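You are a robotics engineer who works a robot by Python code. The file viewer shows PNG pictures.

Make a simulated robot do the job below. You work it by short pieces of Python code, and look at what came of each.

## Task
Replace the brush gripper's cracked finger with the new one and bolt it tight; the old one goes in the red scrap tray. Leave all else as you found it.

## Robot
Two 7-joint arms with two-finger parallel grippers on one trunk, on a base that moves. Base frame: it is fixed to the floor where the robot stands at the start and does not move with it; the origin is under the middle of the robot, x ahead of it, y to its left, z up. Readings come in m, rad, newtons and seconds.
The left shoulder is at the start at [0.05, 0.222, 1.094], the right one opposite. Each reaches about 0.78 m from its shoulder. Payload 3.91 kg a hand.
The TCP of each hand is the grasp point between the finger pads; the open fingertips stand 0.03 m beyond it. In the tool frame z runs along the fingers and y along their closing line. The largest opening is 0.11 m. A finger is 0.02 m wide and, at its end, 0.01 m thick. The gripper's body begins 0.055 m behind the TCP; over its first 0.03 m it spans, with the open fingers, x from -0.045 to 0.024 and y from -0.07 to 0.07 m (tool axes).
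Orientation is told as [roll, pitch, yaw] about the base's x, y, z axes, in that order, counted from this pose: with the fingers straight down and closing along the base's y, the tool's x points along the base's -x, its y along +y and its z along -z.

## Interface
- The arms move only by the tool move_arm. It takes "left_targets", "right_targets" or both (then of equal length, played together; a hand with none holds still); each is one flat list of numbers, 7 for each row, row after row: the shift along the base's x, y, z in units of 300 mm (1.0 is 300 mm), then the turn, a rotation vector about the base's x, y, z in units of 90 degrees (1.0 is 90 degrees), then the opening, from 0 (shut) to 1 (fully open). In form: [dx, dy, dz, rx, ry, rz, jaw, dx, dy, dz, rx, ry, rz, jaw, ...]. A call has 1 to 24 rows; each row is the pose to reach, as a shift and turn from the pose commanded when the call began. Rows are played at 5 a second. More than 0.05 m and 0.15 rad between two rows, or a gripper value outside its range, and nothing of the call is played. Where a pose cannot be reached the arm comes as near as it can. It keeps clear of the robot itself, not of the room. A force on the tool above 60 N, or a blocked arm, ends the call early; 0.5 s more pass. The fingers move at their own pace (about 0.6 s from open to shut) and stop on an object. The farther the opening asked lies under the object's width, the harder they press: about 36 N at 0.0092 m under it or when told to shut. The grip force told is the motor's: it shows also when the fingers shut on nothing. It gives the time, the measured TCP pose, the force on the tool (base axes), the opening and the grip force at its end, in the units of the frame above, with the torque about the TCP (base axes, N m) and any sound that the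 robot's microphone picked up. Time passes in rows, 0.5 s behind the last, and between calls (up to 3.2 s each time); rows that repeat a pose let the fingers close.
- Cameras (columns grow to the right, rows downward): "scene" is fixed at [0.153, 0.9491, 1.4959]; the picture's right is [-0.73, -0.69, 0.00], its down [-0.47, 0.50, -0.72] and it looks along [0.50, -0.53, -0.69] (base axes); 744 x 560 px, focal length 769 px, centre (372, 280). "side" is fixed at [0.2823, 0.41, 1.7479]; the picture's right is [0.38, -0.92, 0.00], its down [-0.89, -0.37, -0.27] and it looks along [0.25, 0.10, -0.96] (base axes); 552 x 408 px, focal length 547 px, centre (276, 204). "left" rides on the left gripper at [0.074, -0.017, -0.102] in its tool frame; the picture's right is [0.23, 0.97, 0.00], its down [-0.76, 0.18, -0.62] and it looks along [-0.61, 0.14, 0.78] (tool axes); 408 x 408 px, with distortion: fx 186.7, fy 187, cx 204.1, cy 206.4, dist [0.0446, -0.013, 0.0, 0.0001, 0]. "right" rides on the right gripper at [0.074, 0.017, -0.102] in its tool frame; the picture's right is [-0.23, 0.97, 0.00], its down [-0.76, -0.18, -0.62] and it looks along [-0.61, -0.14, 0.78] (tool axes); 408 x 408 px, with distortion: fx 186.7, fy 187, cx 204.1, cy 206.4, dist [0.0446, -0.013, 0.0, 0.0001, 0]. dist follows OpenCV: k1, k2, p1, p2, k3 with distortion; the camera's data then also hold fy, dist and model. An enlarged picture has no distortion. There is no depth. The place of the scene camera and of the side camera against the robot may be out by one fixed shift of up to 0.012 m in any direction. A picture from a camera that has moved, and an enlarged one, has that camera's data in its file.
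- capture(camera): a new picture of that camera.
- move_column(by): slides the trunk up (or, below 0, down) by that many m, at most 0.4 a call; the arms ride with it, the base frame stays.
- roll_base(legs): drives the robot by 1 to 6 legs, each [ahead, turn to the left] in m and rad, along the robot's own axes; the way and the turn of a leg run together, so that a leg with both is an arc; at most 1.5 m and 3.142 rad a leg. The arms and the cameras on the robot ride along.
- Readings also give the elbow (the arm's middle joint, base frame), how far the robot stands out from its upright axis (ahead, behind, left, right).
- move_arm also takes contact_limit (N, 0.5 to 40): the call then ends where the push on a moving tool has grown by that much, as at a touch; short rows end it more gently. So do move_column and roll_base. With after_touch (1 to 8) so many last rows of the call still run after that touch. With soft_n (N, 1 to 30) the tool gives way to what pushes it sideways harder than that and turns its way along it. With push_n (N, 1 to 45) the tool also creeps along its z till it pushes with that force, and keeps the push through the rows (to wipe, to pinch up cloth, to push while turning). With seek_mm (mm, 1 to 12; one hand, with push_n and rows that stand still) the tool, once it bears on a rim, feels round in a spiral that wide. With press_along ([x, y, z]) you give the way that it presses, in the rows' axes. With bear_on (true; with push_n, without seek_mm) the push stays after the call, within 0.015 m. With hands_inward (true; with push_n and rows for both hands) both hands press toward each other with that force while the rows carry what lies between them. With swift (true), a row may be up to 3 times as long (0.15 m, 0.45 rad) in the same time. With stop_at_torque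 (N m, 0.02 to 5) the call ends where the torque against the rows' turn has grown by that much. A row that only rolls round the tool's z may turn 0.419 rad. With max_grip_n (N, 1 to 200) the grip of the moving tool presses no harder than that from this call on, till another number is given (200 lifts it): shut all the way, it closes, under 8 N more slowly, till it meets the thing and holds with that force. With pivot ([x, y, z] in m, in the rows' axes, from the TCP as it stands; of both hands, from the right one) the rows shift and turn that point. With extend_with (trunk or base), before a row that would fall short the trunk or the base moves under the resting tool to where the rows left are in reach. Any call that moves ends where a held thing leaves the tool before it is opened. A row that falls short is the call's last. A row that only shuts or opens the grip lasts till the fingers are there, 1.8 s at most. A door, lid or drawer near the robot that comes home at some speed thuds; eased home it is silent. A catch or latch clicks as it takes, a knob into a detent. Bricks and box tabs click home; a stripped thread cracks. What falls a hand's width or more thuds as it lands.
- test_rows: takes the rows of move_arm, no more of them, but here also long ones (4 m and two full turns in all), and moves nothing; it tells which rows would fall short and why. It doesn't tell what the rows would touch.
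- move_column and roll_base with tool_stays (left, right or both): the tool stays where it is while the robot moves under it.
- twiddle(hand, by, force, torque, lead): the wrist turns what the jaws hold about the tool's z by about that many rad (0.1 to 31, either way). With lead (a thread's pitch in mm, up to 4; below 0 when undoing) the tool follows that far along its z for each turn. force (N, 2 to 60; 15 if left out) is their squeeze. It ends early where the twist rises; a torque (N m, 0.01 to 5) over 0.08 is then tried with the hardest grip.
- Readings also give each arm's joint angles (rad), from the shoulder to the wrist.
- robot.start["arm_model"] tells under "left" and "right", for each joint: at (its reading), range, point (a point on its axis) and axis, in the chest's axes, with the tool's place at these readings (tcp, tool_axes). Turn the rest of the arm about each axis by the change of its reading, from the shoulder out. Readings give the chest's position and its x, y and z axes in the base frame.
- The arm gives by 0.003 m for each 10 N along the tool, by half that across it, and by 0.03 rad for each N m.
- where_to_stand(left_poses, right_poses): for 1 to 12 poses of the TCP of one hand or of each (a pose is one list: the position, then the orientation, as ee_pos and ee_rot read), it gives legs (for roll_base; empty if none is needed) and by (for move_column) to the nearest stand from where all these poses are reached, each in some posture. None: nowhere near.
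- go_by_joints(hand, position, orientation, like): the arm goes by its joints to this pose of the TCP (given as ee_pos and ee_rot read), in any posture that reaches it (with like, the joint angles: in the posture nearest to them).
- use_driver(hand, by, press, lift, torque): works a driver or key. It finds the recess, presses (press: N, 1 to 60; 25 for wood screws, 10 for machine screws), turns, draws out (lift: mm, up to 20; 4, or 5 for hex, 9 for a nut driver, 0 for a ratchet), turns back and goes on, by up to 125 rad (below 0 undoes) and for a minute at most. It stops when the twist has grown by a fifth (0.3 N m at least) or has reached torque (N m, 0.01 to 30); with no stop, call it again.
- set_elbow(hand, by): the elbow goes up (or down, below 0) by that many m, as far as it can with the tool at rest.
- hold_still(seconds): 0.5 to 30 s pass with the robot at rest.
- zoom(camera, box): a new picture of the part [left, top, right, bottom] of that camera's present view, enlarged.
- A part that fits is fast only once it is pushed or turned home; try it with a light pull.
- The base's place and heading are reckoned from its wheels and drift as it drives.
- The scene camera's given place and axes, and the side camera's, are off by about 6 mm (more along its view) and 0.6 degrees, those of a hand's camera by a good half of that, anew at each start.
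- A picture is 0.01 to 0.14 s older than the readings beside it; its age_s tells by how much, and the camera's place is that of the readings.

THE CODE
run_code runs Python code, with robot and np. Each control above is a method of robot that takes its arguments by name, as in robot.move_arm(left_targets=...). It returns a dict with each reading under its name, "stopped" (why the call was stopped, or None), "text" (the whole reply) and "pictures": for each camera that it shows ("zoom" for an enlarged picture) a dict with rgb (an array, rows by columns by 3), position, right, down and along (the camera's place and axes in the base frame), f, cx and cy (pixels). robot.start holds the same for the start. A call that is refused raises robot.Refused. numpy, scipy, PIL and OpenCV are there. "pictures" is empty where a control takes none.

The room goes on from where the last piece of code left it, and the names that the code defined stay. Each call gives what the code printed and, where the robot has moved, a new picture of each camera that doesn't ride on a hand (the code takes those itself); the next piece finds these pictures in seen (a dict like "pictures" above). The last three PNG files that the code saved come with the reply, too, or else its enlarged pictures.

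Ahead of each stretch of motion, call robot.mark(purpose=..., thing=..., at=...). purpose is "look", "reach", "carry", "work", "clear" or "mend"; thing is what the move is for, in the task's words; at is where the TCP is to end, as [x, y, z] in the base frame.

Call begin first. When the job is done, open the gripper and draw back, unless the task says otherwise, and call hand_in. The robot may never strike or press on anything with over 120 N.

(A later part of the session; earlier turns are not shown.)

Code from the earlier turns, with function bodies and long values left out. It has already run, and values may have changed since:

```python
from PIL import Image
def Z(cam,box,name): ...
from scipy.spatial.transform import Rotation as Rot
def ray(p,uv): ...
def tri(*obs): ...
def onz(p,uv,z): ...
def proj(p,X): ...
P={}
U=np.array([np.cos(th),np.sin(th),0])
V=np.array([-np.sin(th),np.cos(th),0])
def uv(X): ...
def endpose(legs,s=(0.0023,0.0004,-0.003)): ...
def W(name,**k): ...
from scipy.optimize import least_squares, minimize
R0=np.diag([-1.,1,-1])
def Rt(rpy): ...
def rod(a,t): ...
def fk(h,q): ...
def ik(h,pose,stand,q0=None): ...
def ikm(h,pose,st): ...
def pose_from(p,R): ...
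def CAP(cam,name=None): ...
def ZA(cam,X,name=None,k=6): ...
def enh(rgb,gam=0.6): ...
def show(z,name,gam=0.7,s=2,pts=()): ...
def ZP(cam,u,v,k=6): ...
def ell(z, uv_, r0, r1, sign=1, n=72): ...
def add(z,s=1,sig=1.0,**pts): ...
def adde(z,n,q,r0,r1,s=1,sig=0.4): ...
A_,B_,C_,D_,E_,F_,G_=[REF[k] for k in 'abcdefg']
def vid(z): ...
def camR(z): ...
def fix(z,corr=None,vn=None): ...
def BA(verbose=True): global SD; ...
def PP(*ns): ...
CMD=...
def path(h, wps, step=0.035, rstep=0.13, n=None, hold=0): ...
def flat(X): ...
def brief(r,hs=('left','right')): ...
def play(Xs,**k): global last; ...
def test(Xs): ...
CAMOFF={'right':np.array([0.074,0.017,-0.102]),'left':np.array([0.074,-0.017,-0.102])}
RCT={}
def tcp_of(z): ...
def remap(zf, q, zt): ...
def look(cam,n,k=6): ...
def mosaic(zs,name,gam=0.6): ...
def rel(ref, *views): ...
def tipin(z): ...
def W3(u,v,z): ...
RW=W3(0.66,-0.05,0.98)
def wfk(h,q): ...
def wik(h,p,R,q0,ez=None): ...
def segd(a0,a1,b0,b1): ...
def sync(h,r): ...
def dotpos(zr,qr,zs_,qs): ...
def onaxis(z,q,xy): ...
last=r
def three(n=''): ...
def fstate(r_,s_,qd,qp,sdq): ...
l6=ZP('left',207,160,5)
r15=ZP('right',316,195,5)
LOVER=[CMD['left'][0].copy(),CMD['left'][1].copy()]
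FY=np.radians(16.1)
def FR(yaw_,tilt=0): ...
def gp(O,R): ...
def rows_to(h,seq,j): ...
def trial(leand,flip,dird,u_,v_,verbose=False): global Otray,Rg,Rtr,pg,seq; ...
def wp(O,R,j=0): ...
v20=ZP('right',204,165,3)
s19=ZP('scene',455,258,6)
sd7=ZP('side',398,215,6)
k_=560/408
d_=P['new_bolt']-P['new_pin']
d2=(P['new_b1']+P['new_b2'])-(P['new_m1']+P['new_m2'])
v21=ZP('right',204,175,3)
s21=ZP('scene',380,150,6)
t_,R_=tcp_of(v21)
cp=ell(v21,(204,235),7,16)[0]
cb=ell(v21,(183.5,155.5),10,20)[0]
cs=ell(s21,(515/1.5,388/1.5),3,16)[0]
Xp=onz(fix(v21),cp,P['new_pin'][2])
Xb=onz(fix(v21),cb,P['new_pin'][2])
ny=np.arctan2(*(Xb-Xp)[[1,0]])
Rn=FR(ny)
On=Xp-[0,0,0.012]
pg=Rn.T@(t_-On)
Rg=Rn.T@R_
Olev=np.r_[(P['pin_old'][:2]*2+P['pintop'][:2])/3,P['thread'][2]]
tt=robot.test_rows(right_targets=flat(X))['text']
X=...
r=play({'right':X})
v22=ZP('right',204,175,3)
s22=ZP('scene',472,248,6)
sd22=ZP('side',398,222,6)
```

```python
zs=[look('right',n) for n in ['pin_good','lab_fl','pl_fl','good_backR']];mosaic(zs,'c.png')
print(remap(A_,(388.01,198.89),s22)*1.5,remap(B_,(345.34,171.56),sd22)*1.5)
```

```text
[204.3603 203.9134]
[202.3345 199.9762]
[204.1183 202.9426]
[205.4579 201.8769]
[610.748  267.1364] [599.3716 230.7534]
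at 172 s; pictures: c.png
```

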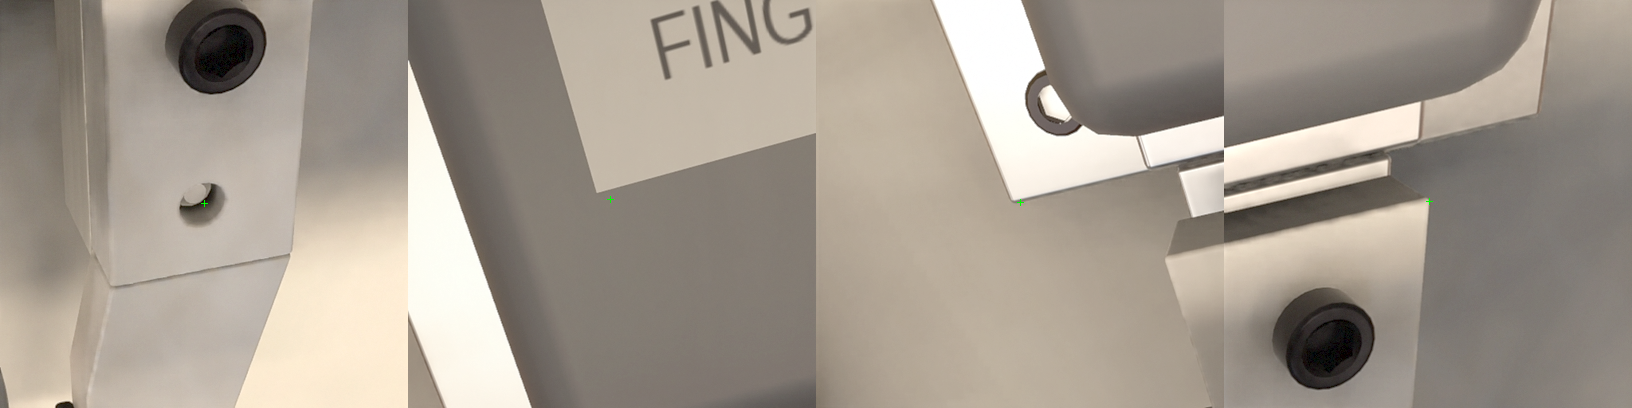

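```python
add(zs[0][0],pin_good=(202.5,204.5));add(zs[1][0],lab_fl=(189,193));add(zs[2][0],pl_fl=(197,201));add(zs[3][0],good_backR=(205,199))
BA()
P['hole_old']=np.r_[P['bolt_old'][:2],P['pin_old'][2]]
def fitfinger(views):
    O0=P['pin_old']-[0,0,0.012];Rb=FR(FY)
    def res(x):
        R_=Rot.from_rotvec(Rb@x[3:]).as_matrix()
        return np.concatenate([proj(fix(z),O0+Rb@x[:3]+R_@(P[n]-O0))-np.array(q)/s for z,s,pts in views for n,q in pts.items()])
    s=least_squares(res,np.zeros(6),x_scale=0.001);print('shift mm (rear,left,up)',(s.x[:3]*1000).round(2),'deg',np.degrees(s.x[3:]).round(2),'rms',np.sqrt(np.mean(s.fun**2)).round(2));return Rb@s.x[:3],Rb@s.x[3:]
dp,dr=fitfinger([(s22,1.5,dict(old_backL=(211,402),old_backR=(278,306),old_midL=(496,492),old_midR=(560,396),old_tipL=(961,561),old_tipR=(989,510))),
 (sd22,1.5,dict(old_tipL=(314,548),old_tipR=(378,555))),
 (v22,2,dict(old_backL=(236,235),old_backR=(449,186),old_midL=(339,548),pin_old=(407.7,470.3),hole_old=(365.3,310.5)))])
```

```text
scene [-3.9 -1.9  8.3  1.6 -3.8  4.6] [1.3 1.3 1.5 1.2 1.3 1.2]
side [-4.8 -4.8 -7.9 -0.2  3.3  3. ] [1.6 1.9 1.7 1.9 1.7 1.1]
right [ 0.4 -1.6  2.9 -8.   2.3  0.7] [0.4 0.7 0.8 1.3 1.3 1. ]
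left [-2.5  2.5 -3.6 -3.1  1.3  6.4] [0.6 0.8 0.9 2.2 2.2 1.8]
rms 0.41540598625517977
shift mm (rear,left,up) [ 0.5  -1.08 14.66] deg [ 0.52  0.19 -0.11] rms 0.74
at 172 s; pictures: none, as the robot has not moved
```

```python
rv=-dr*0.8;lat=-dp*[0.9,0.9,0]+np.cross(rv,[0,0,0.0347])
X=np.array([np.r_[lat[:2]*min(1,0.6*(k+1)),-dz,rv*min(1,0.6*(k+1)),0] for k,dz in enumerate([0.0015,0.003,0.005,0.007,0.009,0.011,0.0125,0.0138,0.0148,0.0156])])
r=play({'right':X},contact_limit=8)
v23=ZP('right',204,175,3);s23=ZP('scene',472,248,6);sd23=ZP('side',398,222,6);show(v23,'a.png');show(s23,'b.png',s=1.5);show(sd23,'c.png',s=1.5)
```

```text
t 174.5 stopped None
right [0.5917, 0.3331, 0.8494] [0.007, 0.005, -2.848] F [-0.9, 0.6, 1.2] T [0.03, 0.0, 0.01] w 0.0226 35.8 q [1.468, 0.71, -1.646, 2.065, 1.429, -1.492, -1.644] err [ 0.2 -0.4  0.5]
  > right joints allow a turn about the tool's z of: [4.712, -1.222]
at 175 s; pictures: scene, side, a.png, b.png, c.png
```

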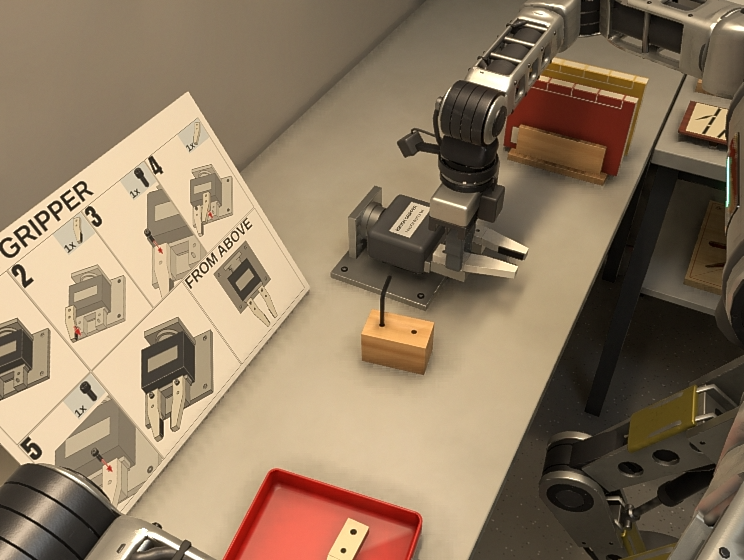

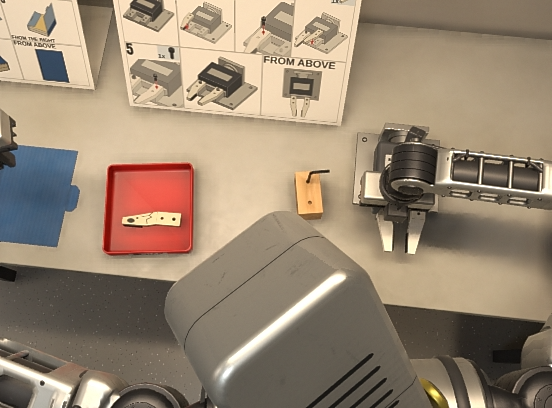

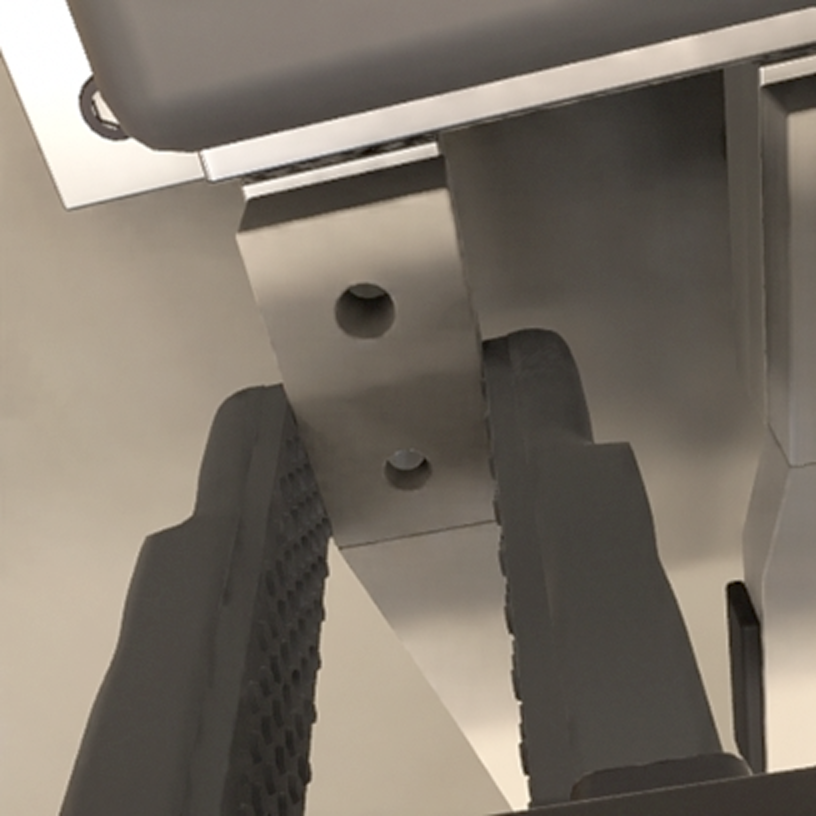

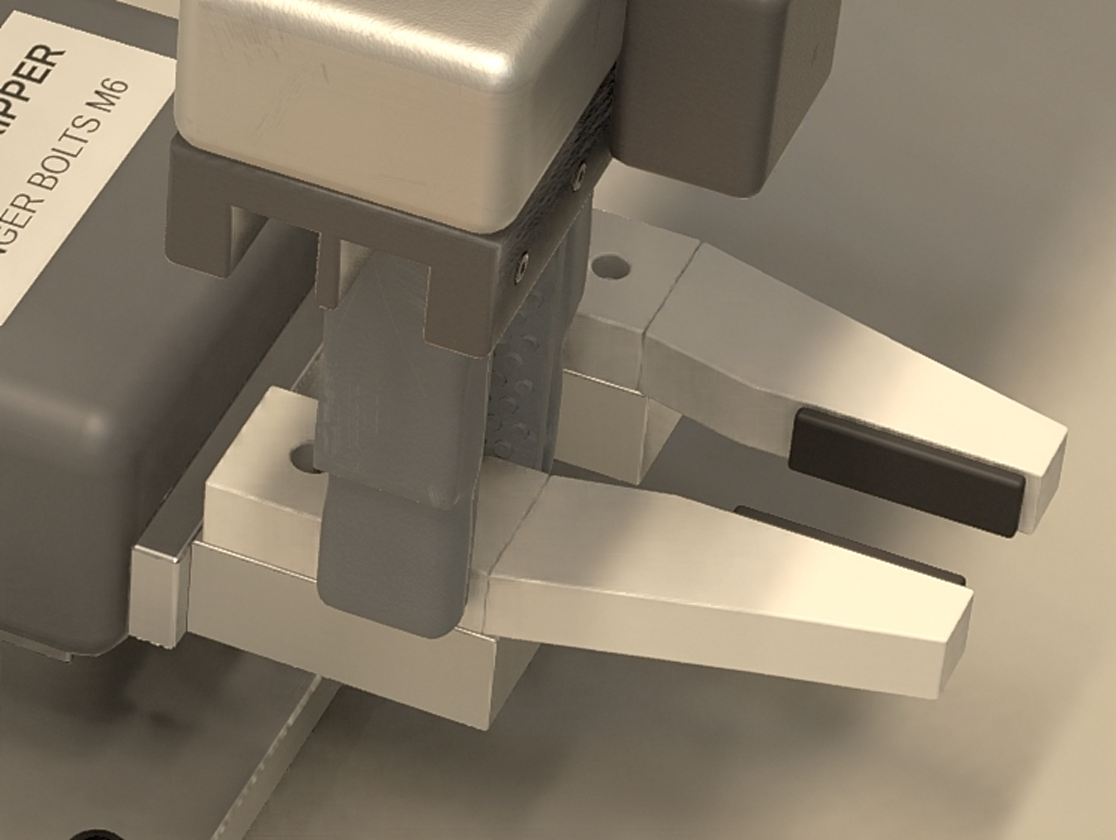

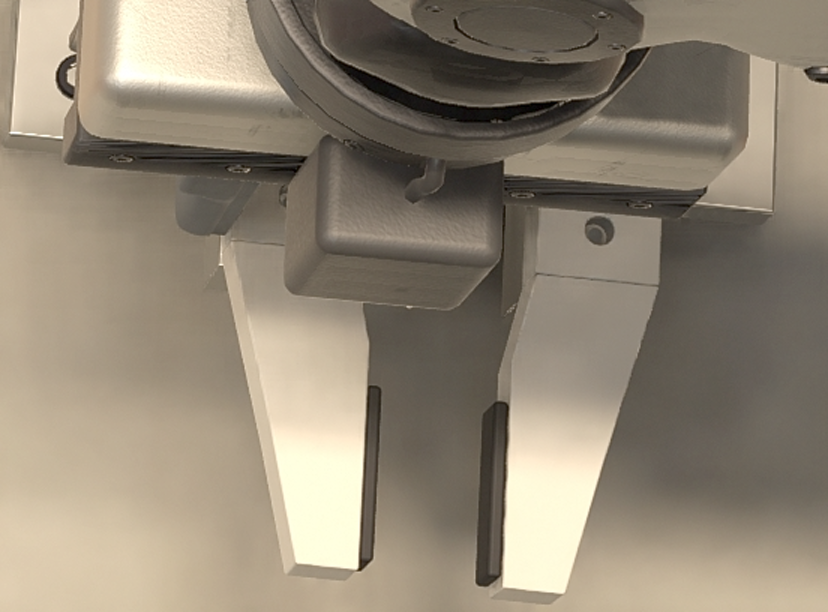

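```python
dp,dr=fitfinger([(s23,1.5,dict(old_backL=(205,483),old_backR=(271,386),old_midL=(488,573),old_midR=(551,475),old_tipL=(946,642),old_tipR=(974,591))),
 (sd23,1.5,dict(old_tipL=(295,563),old_tipR=(358,570),old_midL=(232,240)))])
assert np.linalg.norm(dp)<0.001 and abs(dr[2])<0.015
robot.mark(purpose="clear",thing="new finger (seated on its pin)",at=[float(v) for v in RW])
X=np.array([[0,0,0,0,0,0,0.034],[0,0,0.006,0,0,0,0.036],[0,0,0.018,0,0,0,0.038],[0,0,0.03,0,0,0,0.038]])
r=play({'right':X})
v24=ZP('right',204,165,3);s24=ZP('scene',472,248,6);sd24=ZP('side',398,222,6);show(v24,'a.png');show(s24,'b.png',s=1.5);show(sd24,'c.png',s=1.5)
```

```text
shift mm (rear,left,up) [ 0.33 -0.18  0.19] deg [0.22 0.02 0.03] rms 0.62
t 175.9 stopped None
right [0.5913, 0.3329, 0.8797] [0.007, 0.005, -2.848] F [0.6, -0.1, 0.2] T [0.02, -0.01, -0.05] w 0.0378 0.0 q [1.518, 0.712, -1.597, 2.079, 1.501, -1.545, -1.639] err [-0.2 -0.6  0.8]
  > right joints allow a turn about the tool's z of: [4.538, -1.222]
at 176 s; pictures: scene, side, a.png, b.png, c.png
```

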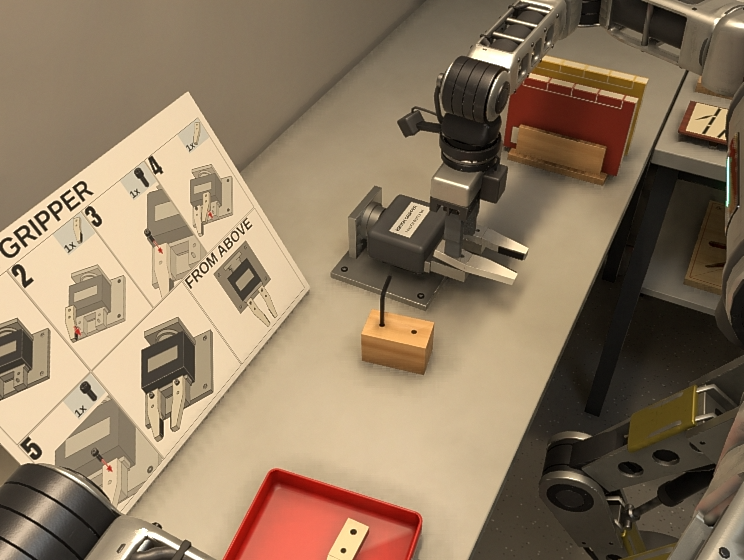

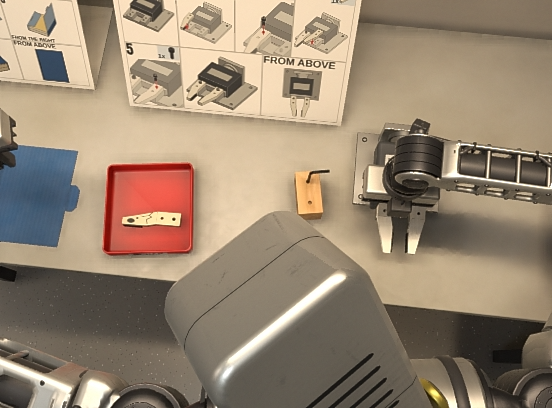

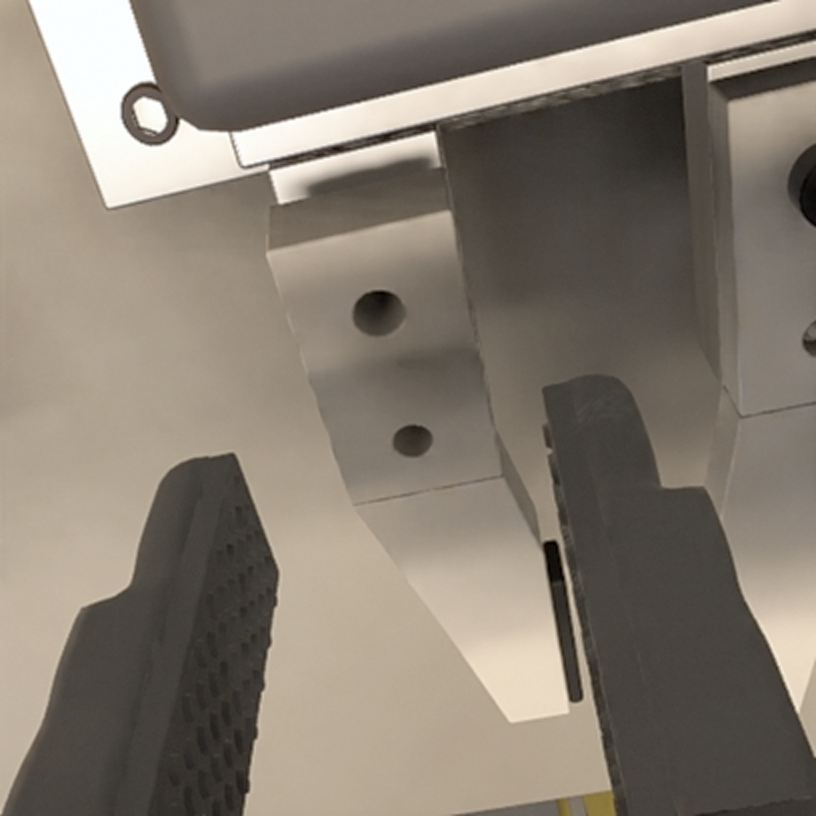

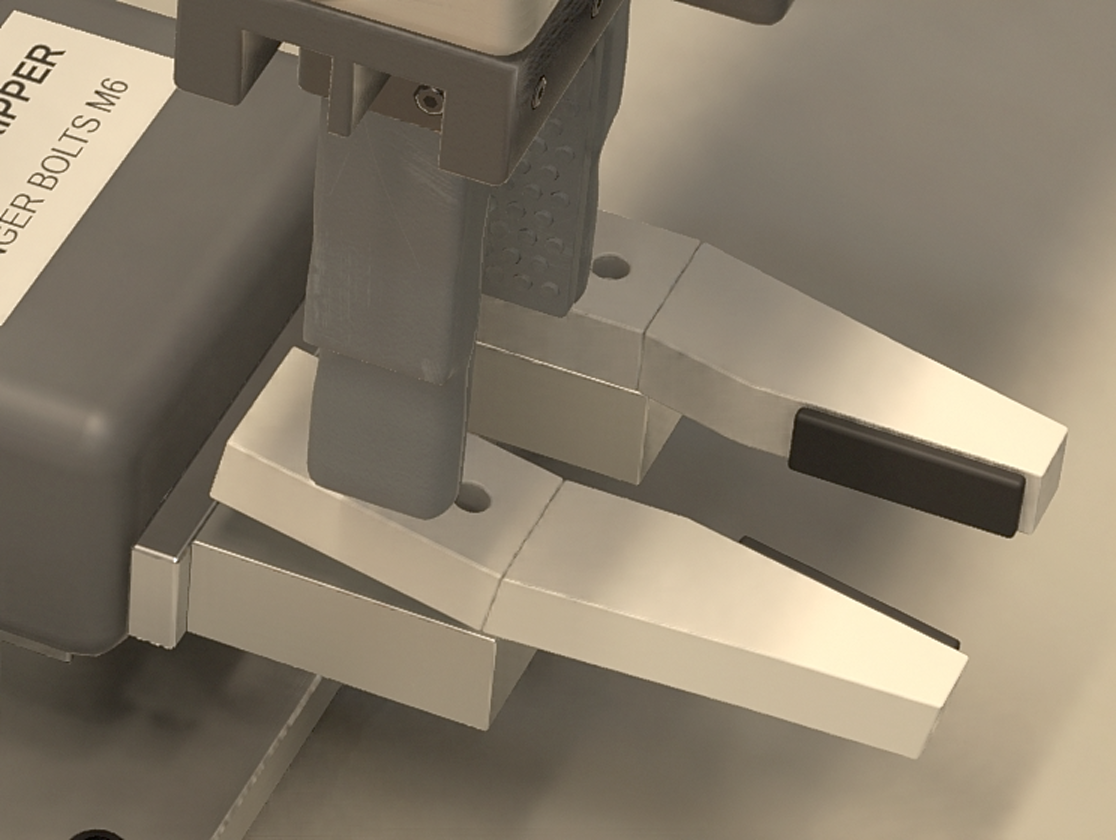

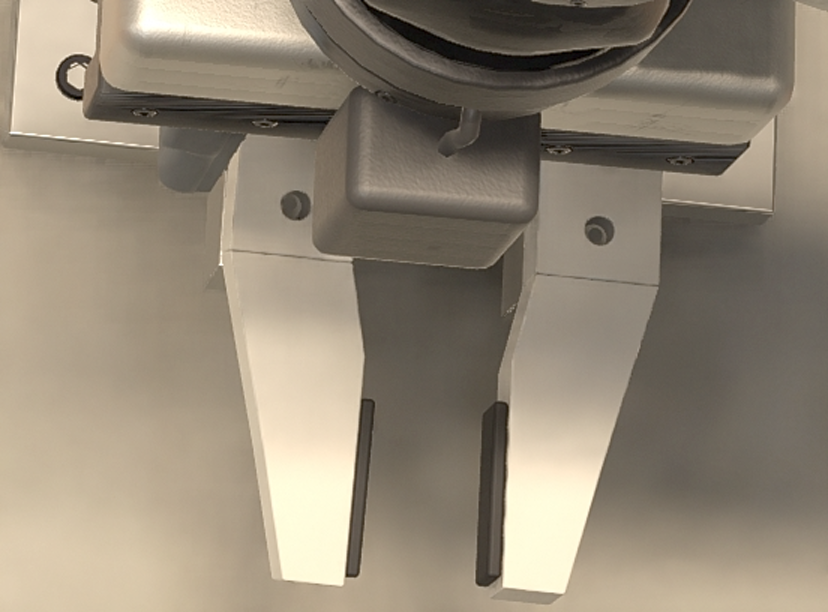

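```python
dp,dr=fitfinger([(s24,1.5,dict(old_backL=(227,443),old_backR=(294,347),old_midL=(501,577),old_midR=(564,480),old_tipL=(939,708),old_tipR=(968,657))),
 (sd24,1.5,dict(old_tipL=(282,579),old_tipR=(344,586),old_midL=(232,250),pin_old=(295.5,205.5)))])
O0=P['pin_old']-[0,0,0.012];HT=O0+dp+Rot.from_rotvec(dr).as_matrix()@(P['hole_old']-O0);print('hole top',uv(HT-P['hole_old'])*1000)
lw=ZP('left',207,160,5);Image.fromarray(np.hstack([enh(lw['rgb'],0.45),enh(l6['rgb'],0.45)])).save('c.png')
RW2=W3(0.67,-0.05,0.97);RR2=rod(U,np.radians(15))@Rt([0,0,np.radians(112)])
cam=dict(position=RW2+RR2@CAMOFF['right'],f=186.7,cx=204,cy=206);cam['right'],cam['down'],cam['along']=(RR2@RCT['right']).T
print(proj(cam,HT),proj(cam,HT+[0,0,0.03]),proj(cam,P['pin_good']),proj(cam,P['old_tipL']))
bt,res=tri((fix(l6),(405/2,469/2)),(fix(r15),(411/2,533/2)));print(bt)
LT=LOVER[0]+(HT+[0,0,0.006]-bt);print(LT)
c0=CMD['right'][0]
XR=path('right',[(c0+[0,0,0.03]-0.02*V,rod([0,0,1],-0.12)@CMD['right'][1],0.04),(RW2,RR2,0.05)],n=15,hold=9)
XL=path('left',[(LT+0.05*V+[0,0,0.05],LOVER[1],0),(LT+[0,0,0.012],LOVER[1],0),(LT,LOVER[1],0)],n=24)
print([round(float(np.linalg.norm((CMD['left'][0]+l[:3]-c0-r_[:3])[:2])),2) for l,r_ in zip(XL,XR)])
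print(np.linalg.norm(np.diff(XL[:,:3],axis=0),axis=1).max(),np.linalg.norm(np.diff(XR[:,:3],axis=0),axis=1).max(),np.linalg.norm(np.diff(XR[:,3:6],axis=0),axis=1).max())
print(robot.test_rows(left_targets=flat(XL),right_targets=flat(XR))['text'])
```

```text
shift mm (rear,left,up) [ 0.53 -0.42  2.14] deg [  0.33 -11.1   -0.31] rms 0.51
hole top [-2.2 -0.6  6.2]
[210.3715 210.228 ] [211.2029 223.0811] [218.1188 187.1663] [256.807  202.1851]
[0.6099 0.3396 0.8489]
[0.6104 0.3348 0.8843]
[0.62, 0.6, 0.59, 0.57, 0.55, 0.54, 0.52, 0.51, 0.49, 0.48, 0.46, 0.45, 0.44, 0.42, 0.4, 0.37, 0.35, 0.32, 0.3, 0.27, 0.24, 0.21, 0.2, 0.2]
0.033903490730160815 0.022778401285202646 0.12353831779686059
every row is in reach
at 176 s; pictures: scene, side, c.png
```

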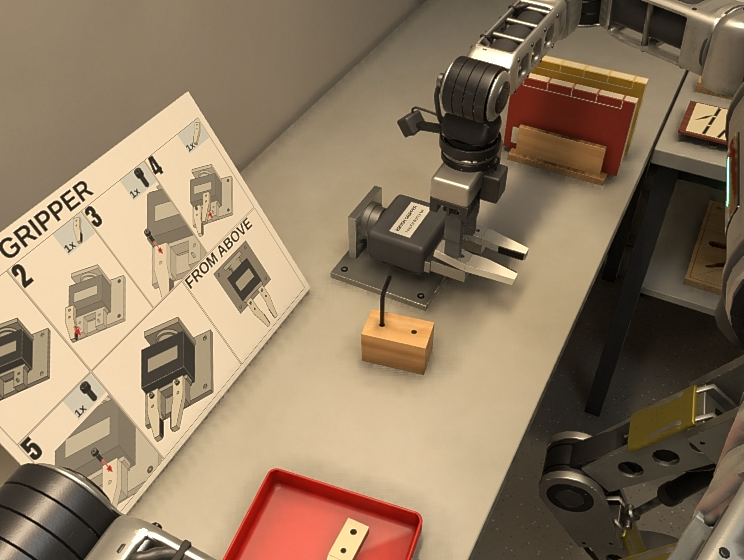

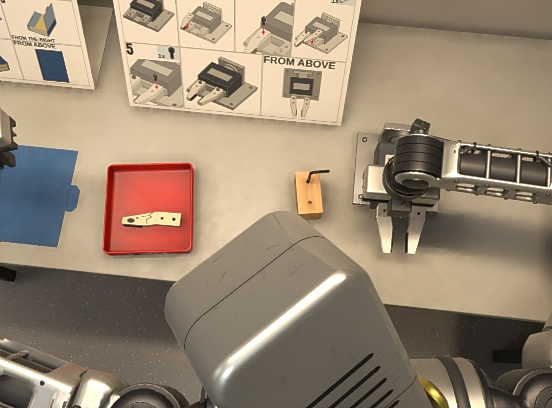

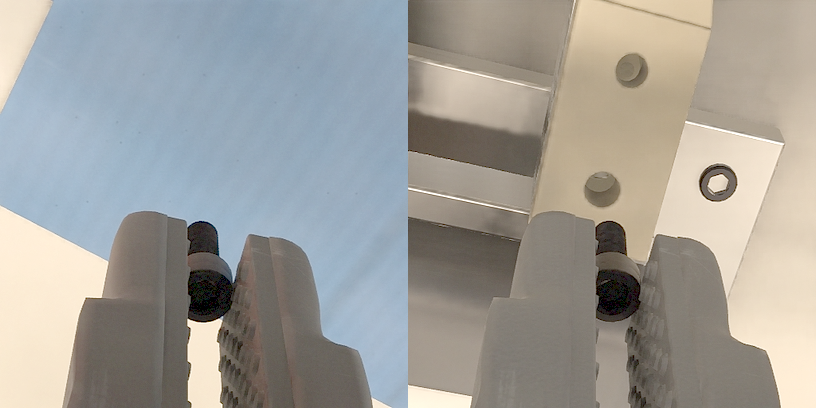

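```python
robot.mark(purpose="carry",thing="finger bolt to the new finger's hole",at=[float(v) for v in LT])
r=play({'right':XR,'left':XL})
l25=ZP('left',207,160,5);r25=ZP('right',220,203,6);sd25=ZP('side',398,215,6)
show(l25,'a.png',gam=0.5);show(r25,'b.png',gam=0.5);show(sd25,'c.png',gam=0.5,s=1.5)
```

```text
t 181.2 stopped None
right [0.6585, 0.1366, 0.9685] [-0.03, -0.262, 1.958] F [0.2, -0.5, -0.2] T [0.01, 0.03, 0.02] w 0.0501 0.1 q [1.665, 1.504, -1.454, 2.065, 1.874, -1.574, -0.937] err [ 0.7 -0.  -1.5]
left [0.6099, 0.3376, 0.8857] [0.003, 0.002, 0.289] F [0.4, 0.0, -1.0] T [0.04, -0.01, 0.01] w 0.0083 24.0 q [1.456, -0.162, -1.501, 1.33, 1.44, -1.634, 1.346] err [-0.5  2.8  1.4]
  > left joints allow a turn about the tool's z of: [4.363, -1.745]
  > right joints allow a turn about the tool's z of: [3.84, -1.92]
at 181 s; pictures: scene, side, a.png, b.png, c.png
```

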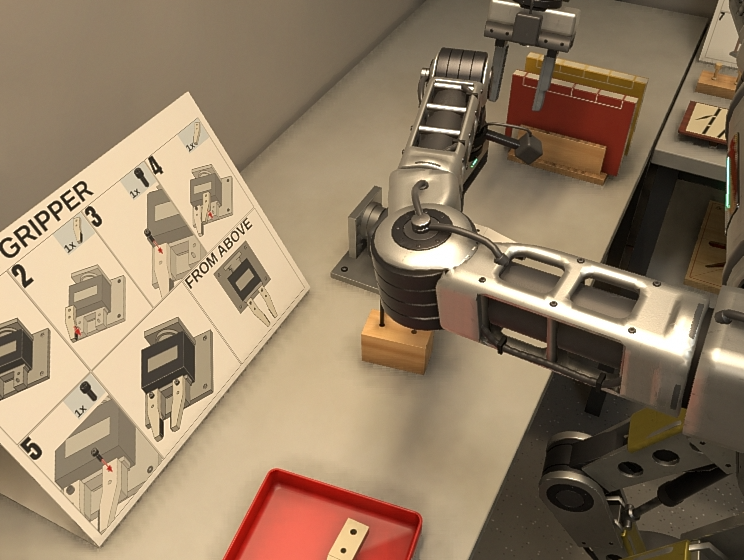

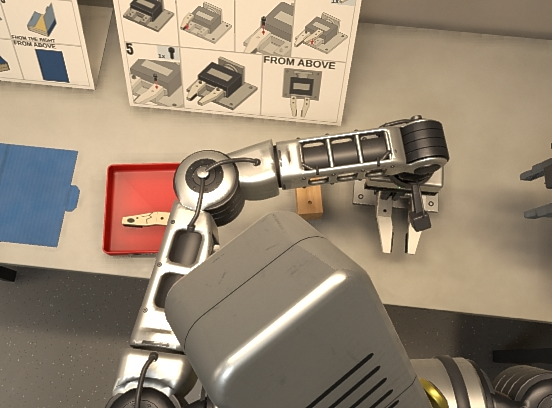

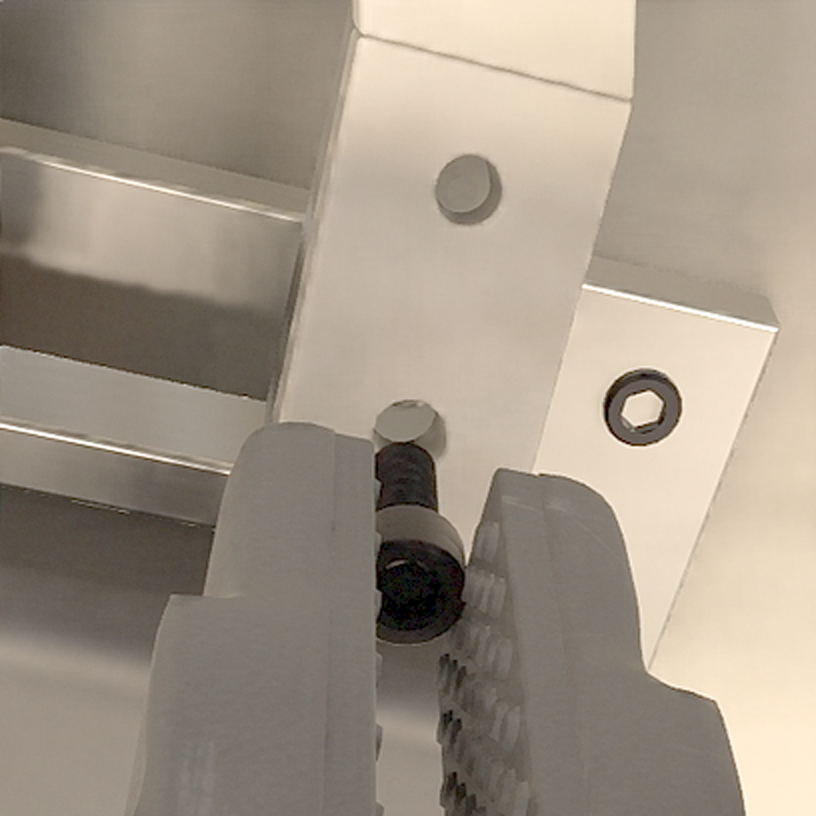

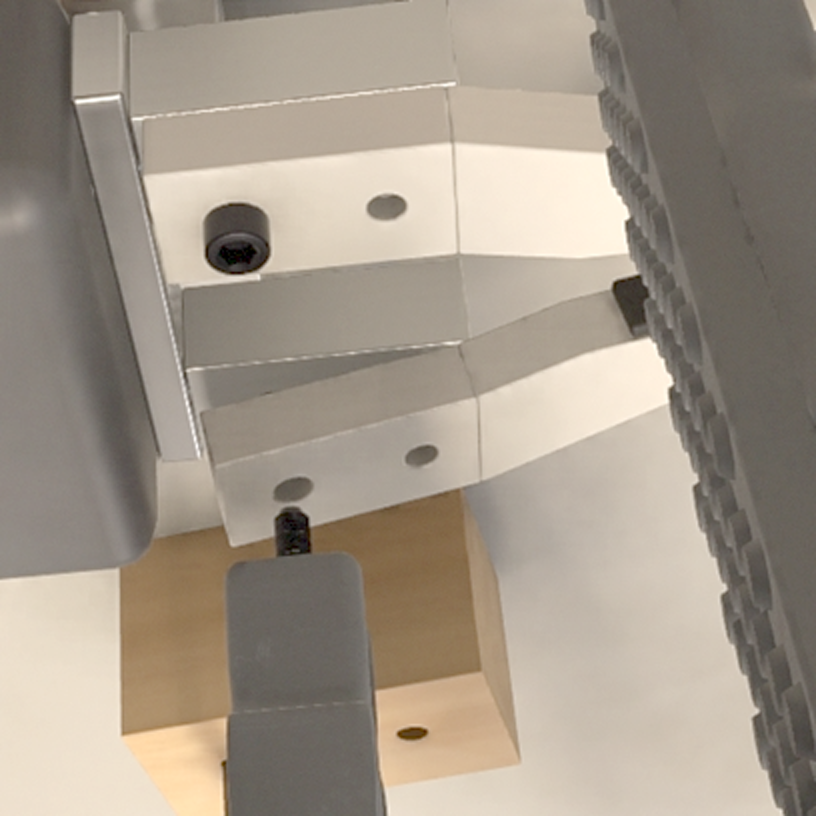

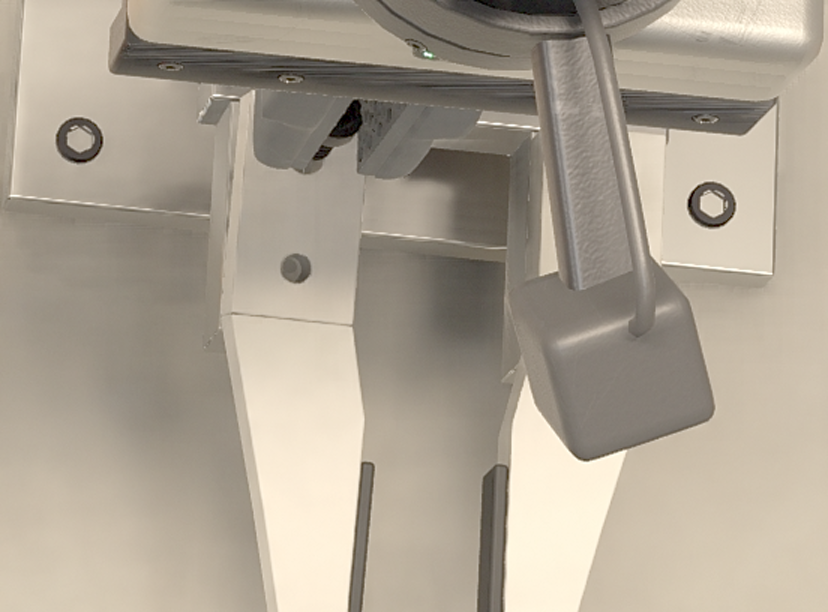

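```python
P['HT']=HT
d_,res=rel('HT',(l25,np.array((410,435))/2,np.array((405,469.5))/2),(r25,np.array((293.5,489))/2,np.array((292,516))/2));print(uv(d_)*1000,res)
tip0=HT+d_;print('tip vs thread',uv(tip0-P['thread'])*1000)
assert np.linalg.norm(d_[:2])<0.002
TH=np.r_[(P['thread'][:2]+P['bolt_old'][:2])/2,P['thread'][2]]
hu=uv(HT-TH)
way=[(hu[0]+0.0002,hu[1],hu[2]+0.003),(hu[0]+0.0002,hu[1],hu[2]+0.0005),(hu[0]+0.0003,hu[1],hu[2]-0.0015),(hu[0]+0.0005,hu[1]*0.8,hu[2]-0.004),(hu[0]*0.55,hu[1]*0.5,hu[2]-0.007),(hu[0]*0.25,hu[1]*0.2,hu[2]-0.010),(0,0,0.005)]
X=np.array([np.r_[TH+W3(*w)-tip0,0,0,0,0] for w in way]);print(X[:,:3]*1000)
r=play({'left':X},contact_limit=4)
l26=ZP('left',207,160,5);r26=ZP('right',220,203,6);sd26=ZP('side',398,215,6)
show(l26,'a.png',gam=0.5);show(r26,'b.png',gam=0.5);show(sd26,'c.png',gam=0.5,s=1.5)
```

```text
[ 0.6 -0.5  5.7] [0.11, 0.11]
tip vs thread [-1.5 -1.2 23.6]
[[ -0.4819   0.3325  -2.7468]
 [ -0.4819   0.3325  -5.2468]
 [ -0.3858   0.3601  -7.2468]
 [ -0.2321   0.5498  -9.7468]
 [  0.1377   0.8743 -12.7468]
 [  0.6855   1.2499 -15.7468]
 [  1.1515   1.5291 -18.6468]]
t 182.9 stopped None
left [0.6105, 0.3392, 0.8677] [0.003, 0.002, 0.289] F [-0.3, -0.5, 0.3] T [0.01, 0.0, 0.0] w 0.0083 23.7 q [1.422, -0.157, -1.525, 1.321, 1.412, -1.604, 1.333] err [-1.   2.9  2. ]
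  > left joints allow a turn about the tool's z of: [4.189, -1.745]
at 183 s; pictures: scene, side, a.png, b.png, c.png
```

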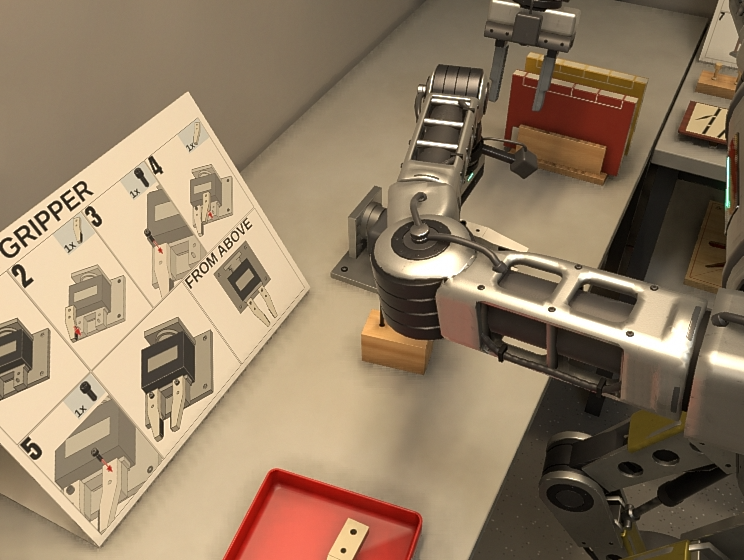

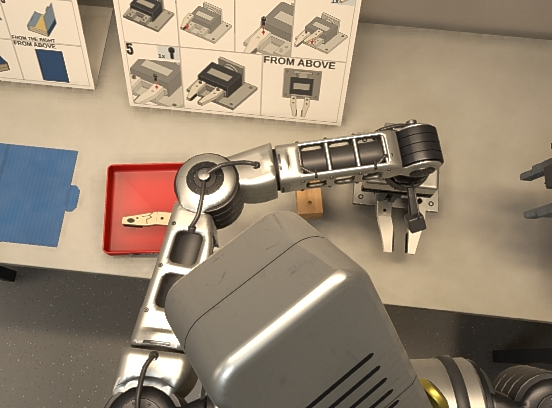

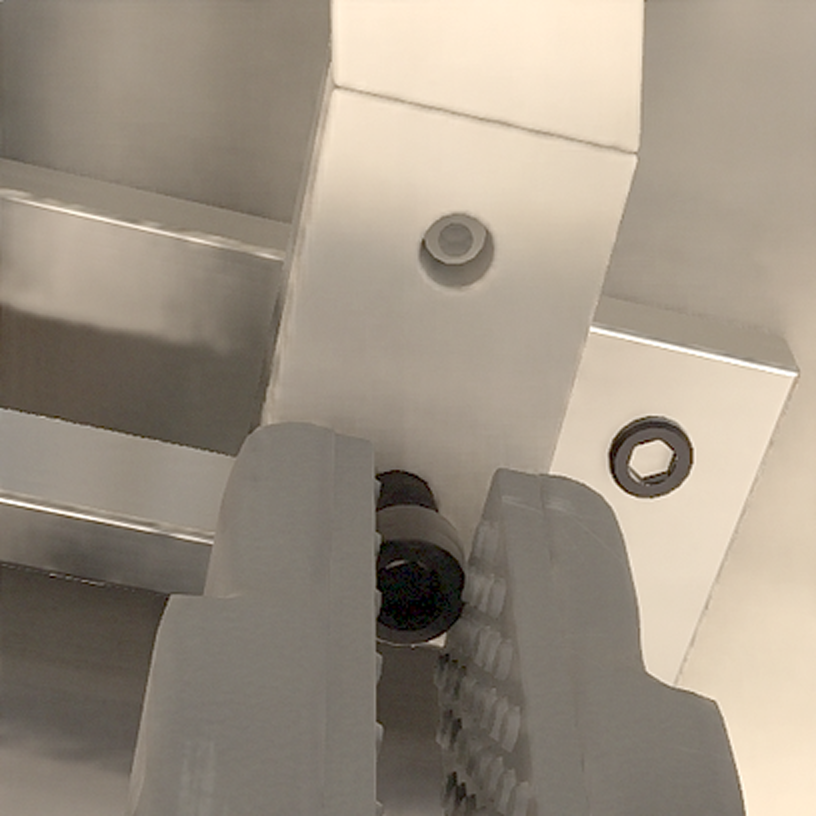

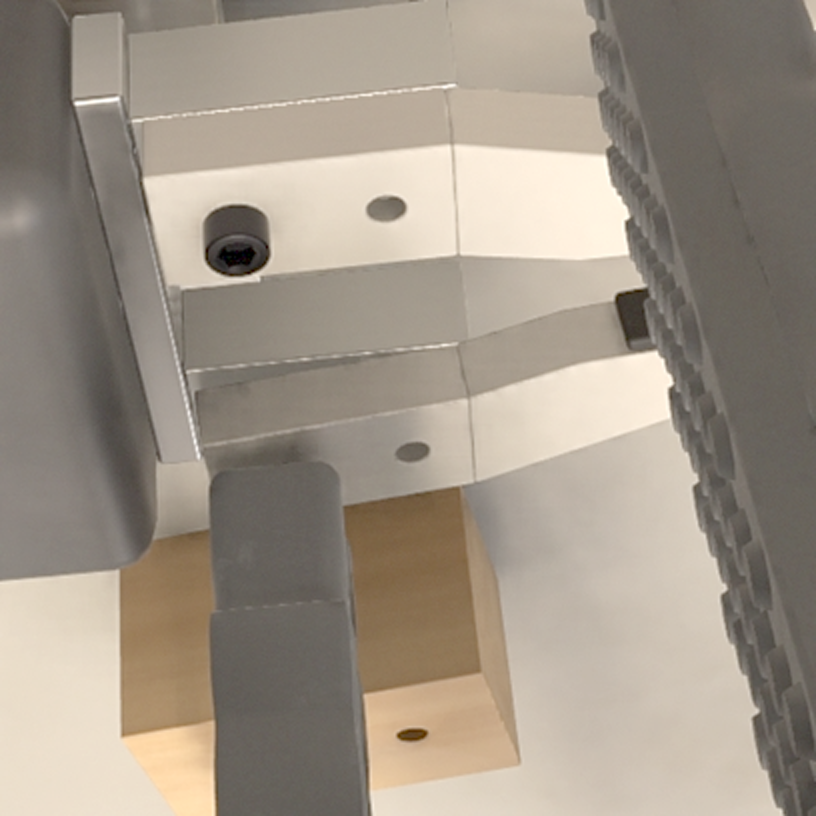

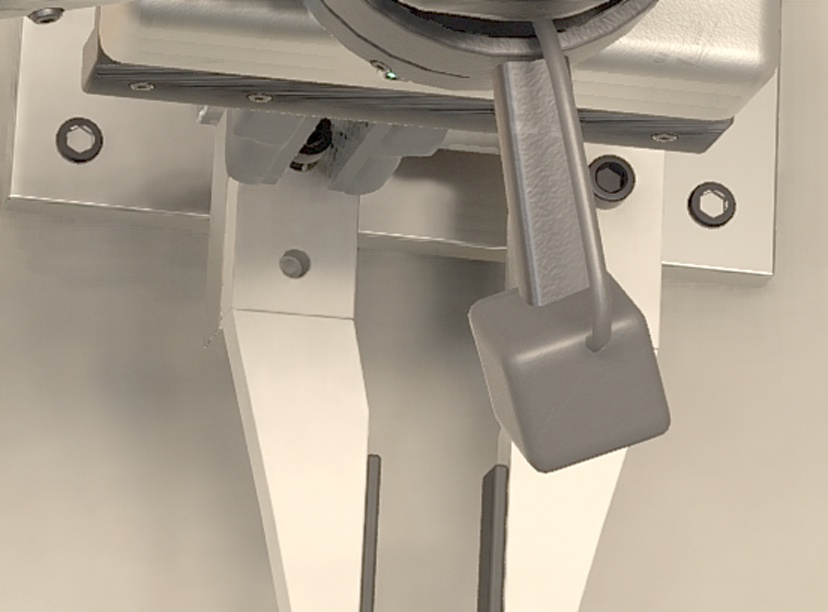

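```python
zl=[look('left',n) for n in ['pin_good','good_tipR','sc_fl','sc_bl']];mosaic(zl,'c.png')
```

```text
[204.4562 200.2387]
[ 205.364  -149.9853]
[206.2205 204.389 ]
[201.8284 201.5148]
at 183 s; pictures: c.png
```

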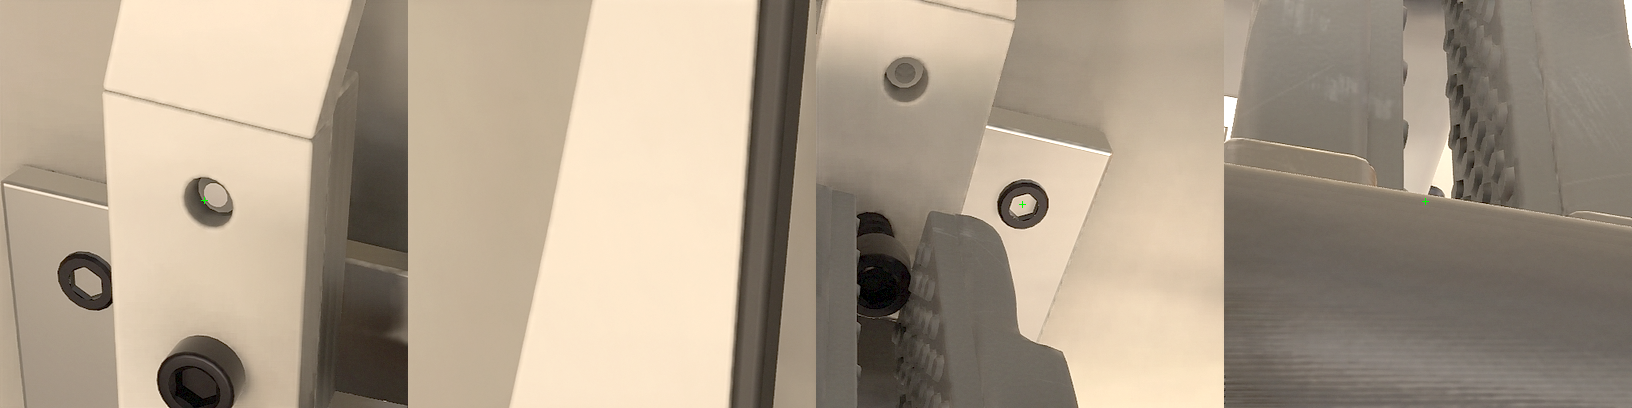

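```python
add(zl[0][0],pin_good=(208,201.3));add(l26,s=2,sc_fl=(651,459),pl_fl=(799,375),pintop=(455,238));add(l25,s=2,sc_fl=(642.5,409),pl_fl=(778,329))
add(l25,s=2,pin_n=(468,189),HT=(410,435),btip25=(405,469.5));add(r25,s=2,pin_n=(421.5,455.5),HT=(293.5,489),btip25=(292,516),pin_good=(386.5,207),good_backR=(143,174));add(sd25,s=1.5,pin_n=(296,268.5))
BA()
def carry(X,za,zb):
    a_,b_=fix(za),fix(zb);return b_['position']+camR(b_)@camR(a_).T@(X-a_['position'])
tip=carry(P['btip25'],l25,l26);TH=np.r_[(P['thread'][:2]+P['bolt_old'][:2])/2,P['thread'][2]];print('tip-thread',uv(tip-TH)*1000)
head=onaxis(l26,(407/2,591/2),tip[:2]);print(uv(head-TH)*1000)
```

```text
scene [-3.9 -1.8  8.2  1.5 -3.8  4.7] [1.3 1.3 1.5 1.2 1.3 1.2]
side [-4.5 -4.6 -8.1 -0.2  2.9  3. ] [1.6 1.9 1.7 1.9 1.7 1.1]
right [ 0.5 -1.7  3.  -7.9  2.2  0.5] [0.3 0.7 0.8 1.3 1.2 1. ]
left [-2.9  2.7 -3.5 -1.9  1.6  7. ] [0.5 0.7 0.8 2.  2.  1.7]
rms 0.42022112866194394
tip-thread [0.6 1.3 4.8]
[ 0.7  1.  26.1]
at 183 s; pictures: none, as the robot has not moved
```

```python
lat=W3(-0.0004,-0.001,0)
X=np.array([np.r_[lat[:2],-dz,0,0,0,0] for dz in (0.001,0.0025,0.004,0.005,0.006,0.0068)])
robot.mark(purpose="carry",thing="finger bolt onto its thread",at=[float(v) for v in np.array(last['left_ee_pos'])+X[-1,:3]])
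r=play({'left':X},contact_limit=6)
l27=ZP('left',207,160,5);r27=ZP('right',220,203,6);sd27=ZP('side',398,222,6)
show(l27,'a.png',gam=0.5);show(r27,'b.png',gam=0.5);show(sd27,'c.png',gam=0.5,s=1.5)
```

```text
t 184.9 stopped stopped in row 6 (left hand): the force on the tool changed by as much as was asked; the commanded pose now lies on the row's line, as far along as the tool got
left [0.6092, 0.3389, 0.8628] [0.003, 0.002, 0.289] F [0.1, 0.6, 0.5] T [-0.01, -0.02, -0.03] w 0.0083 24.4 q [1.414, -0.159, -1.531, 1.319, 1.405, -1.599, 1.333] err [0. 0. 0.]
  > left joints allow a turn about the tool's z of: [4.189, -1.745]
  > stopped in row 6 (left hand): the force on the tool changed by as much as was asked; the commanded pose now lies on the row's line, as far along as the tool got
at 185 s; pictures: scene, side, a.png, b.png, c.png
```

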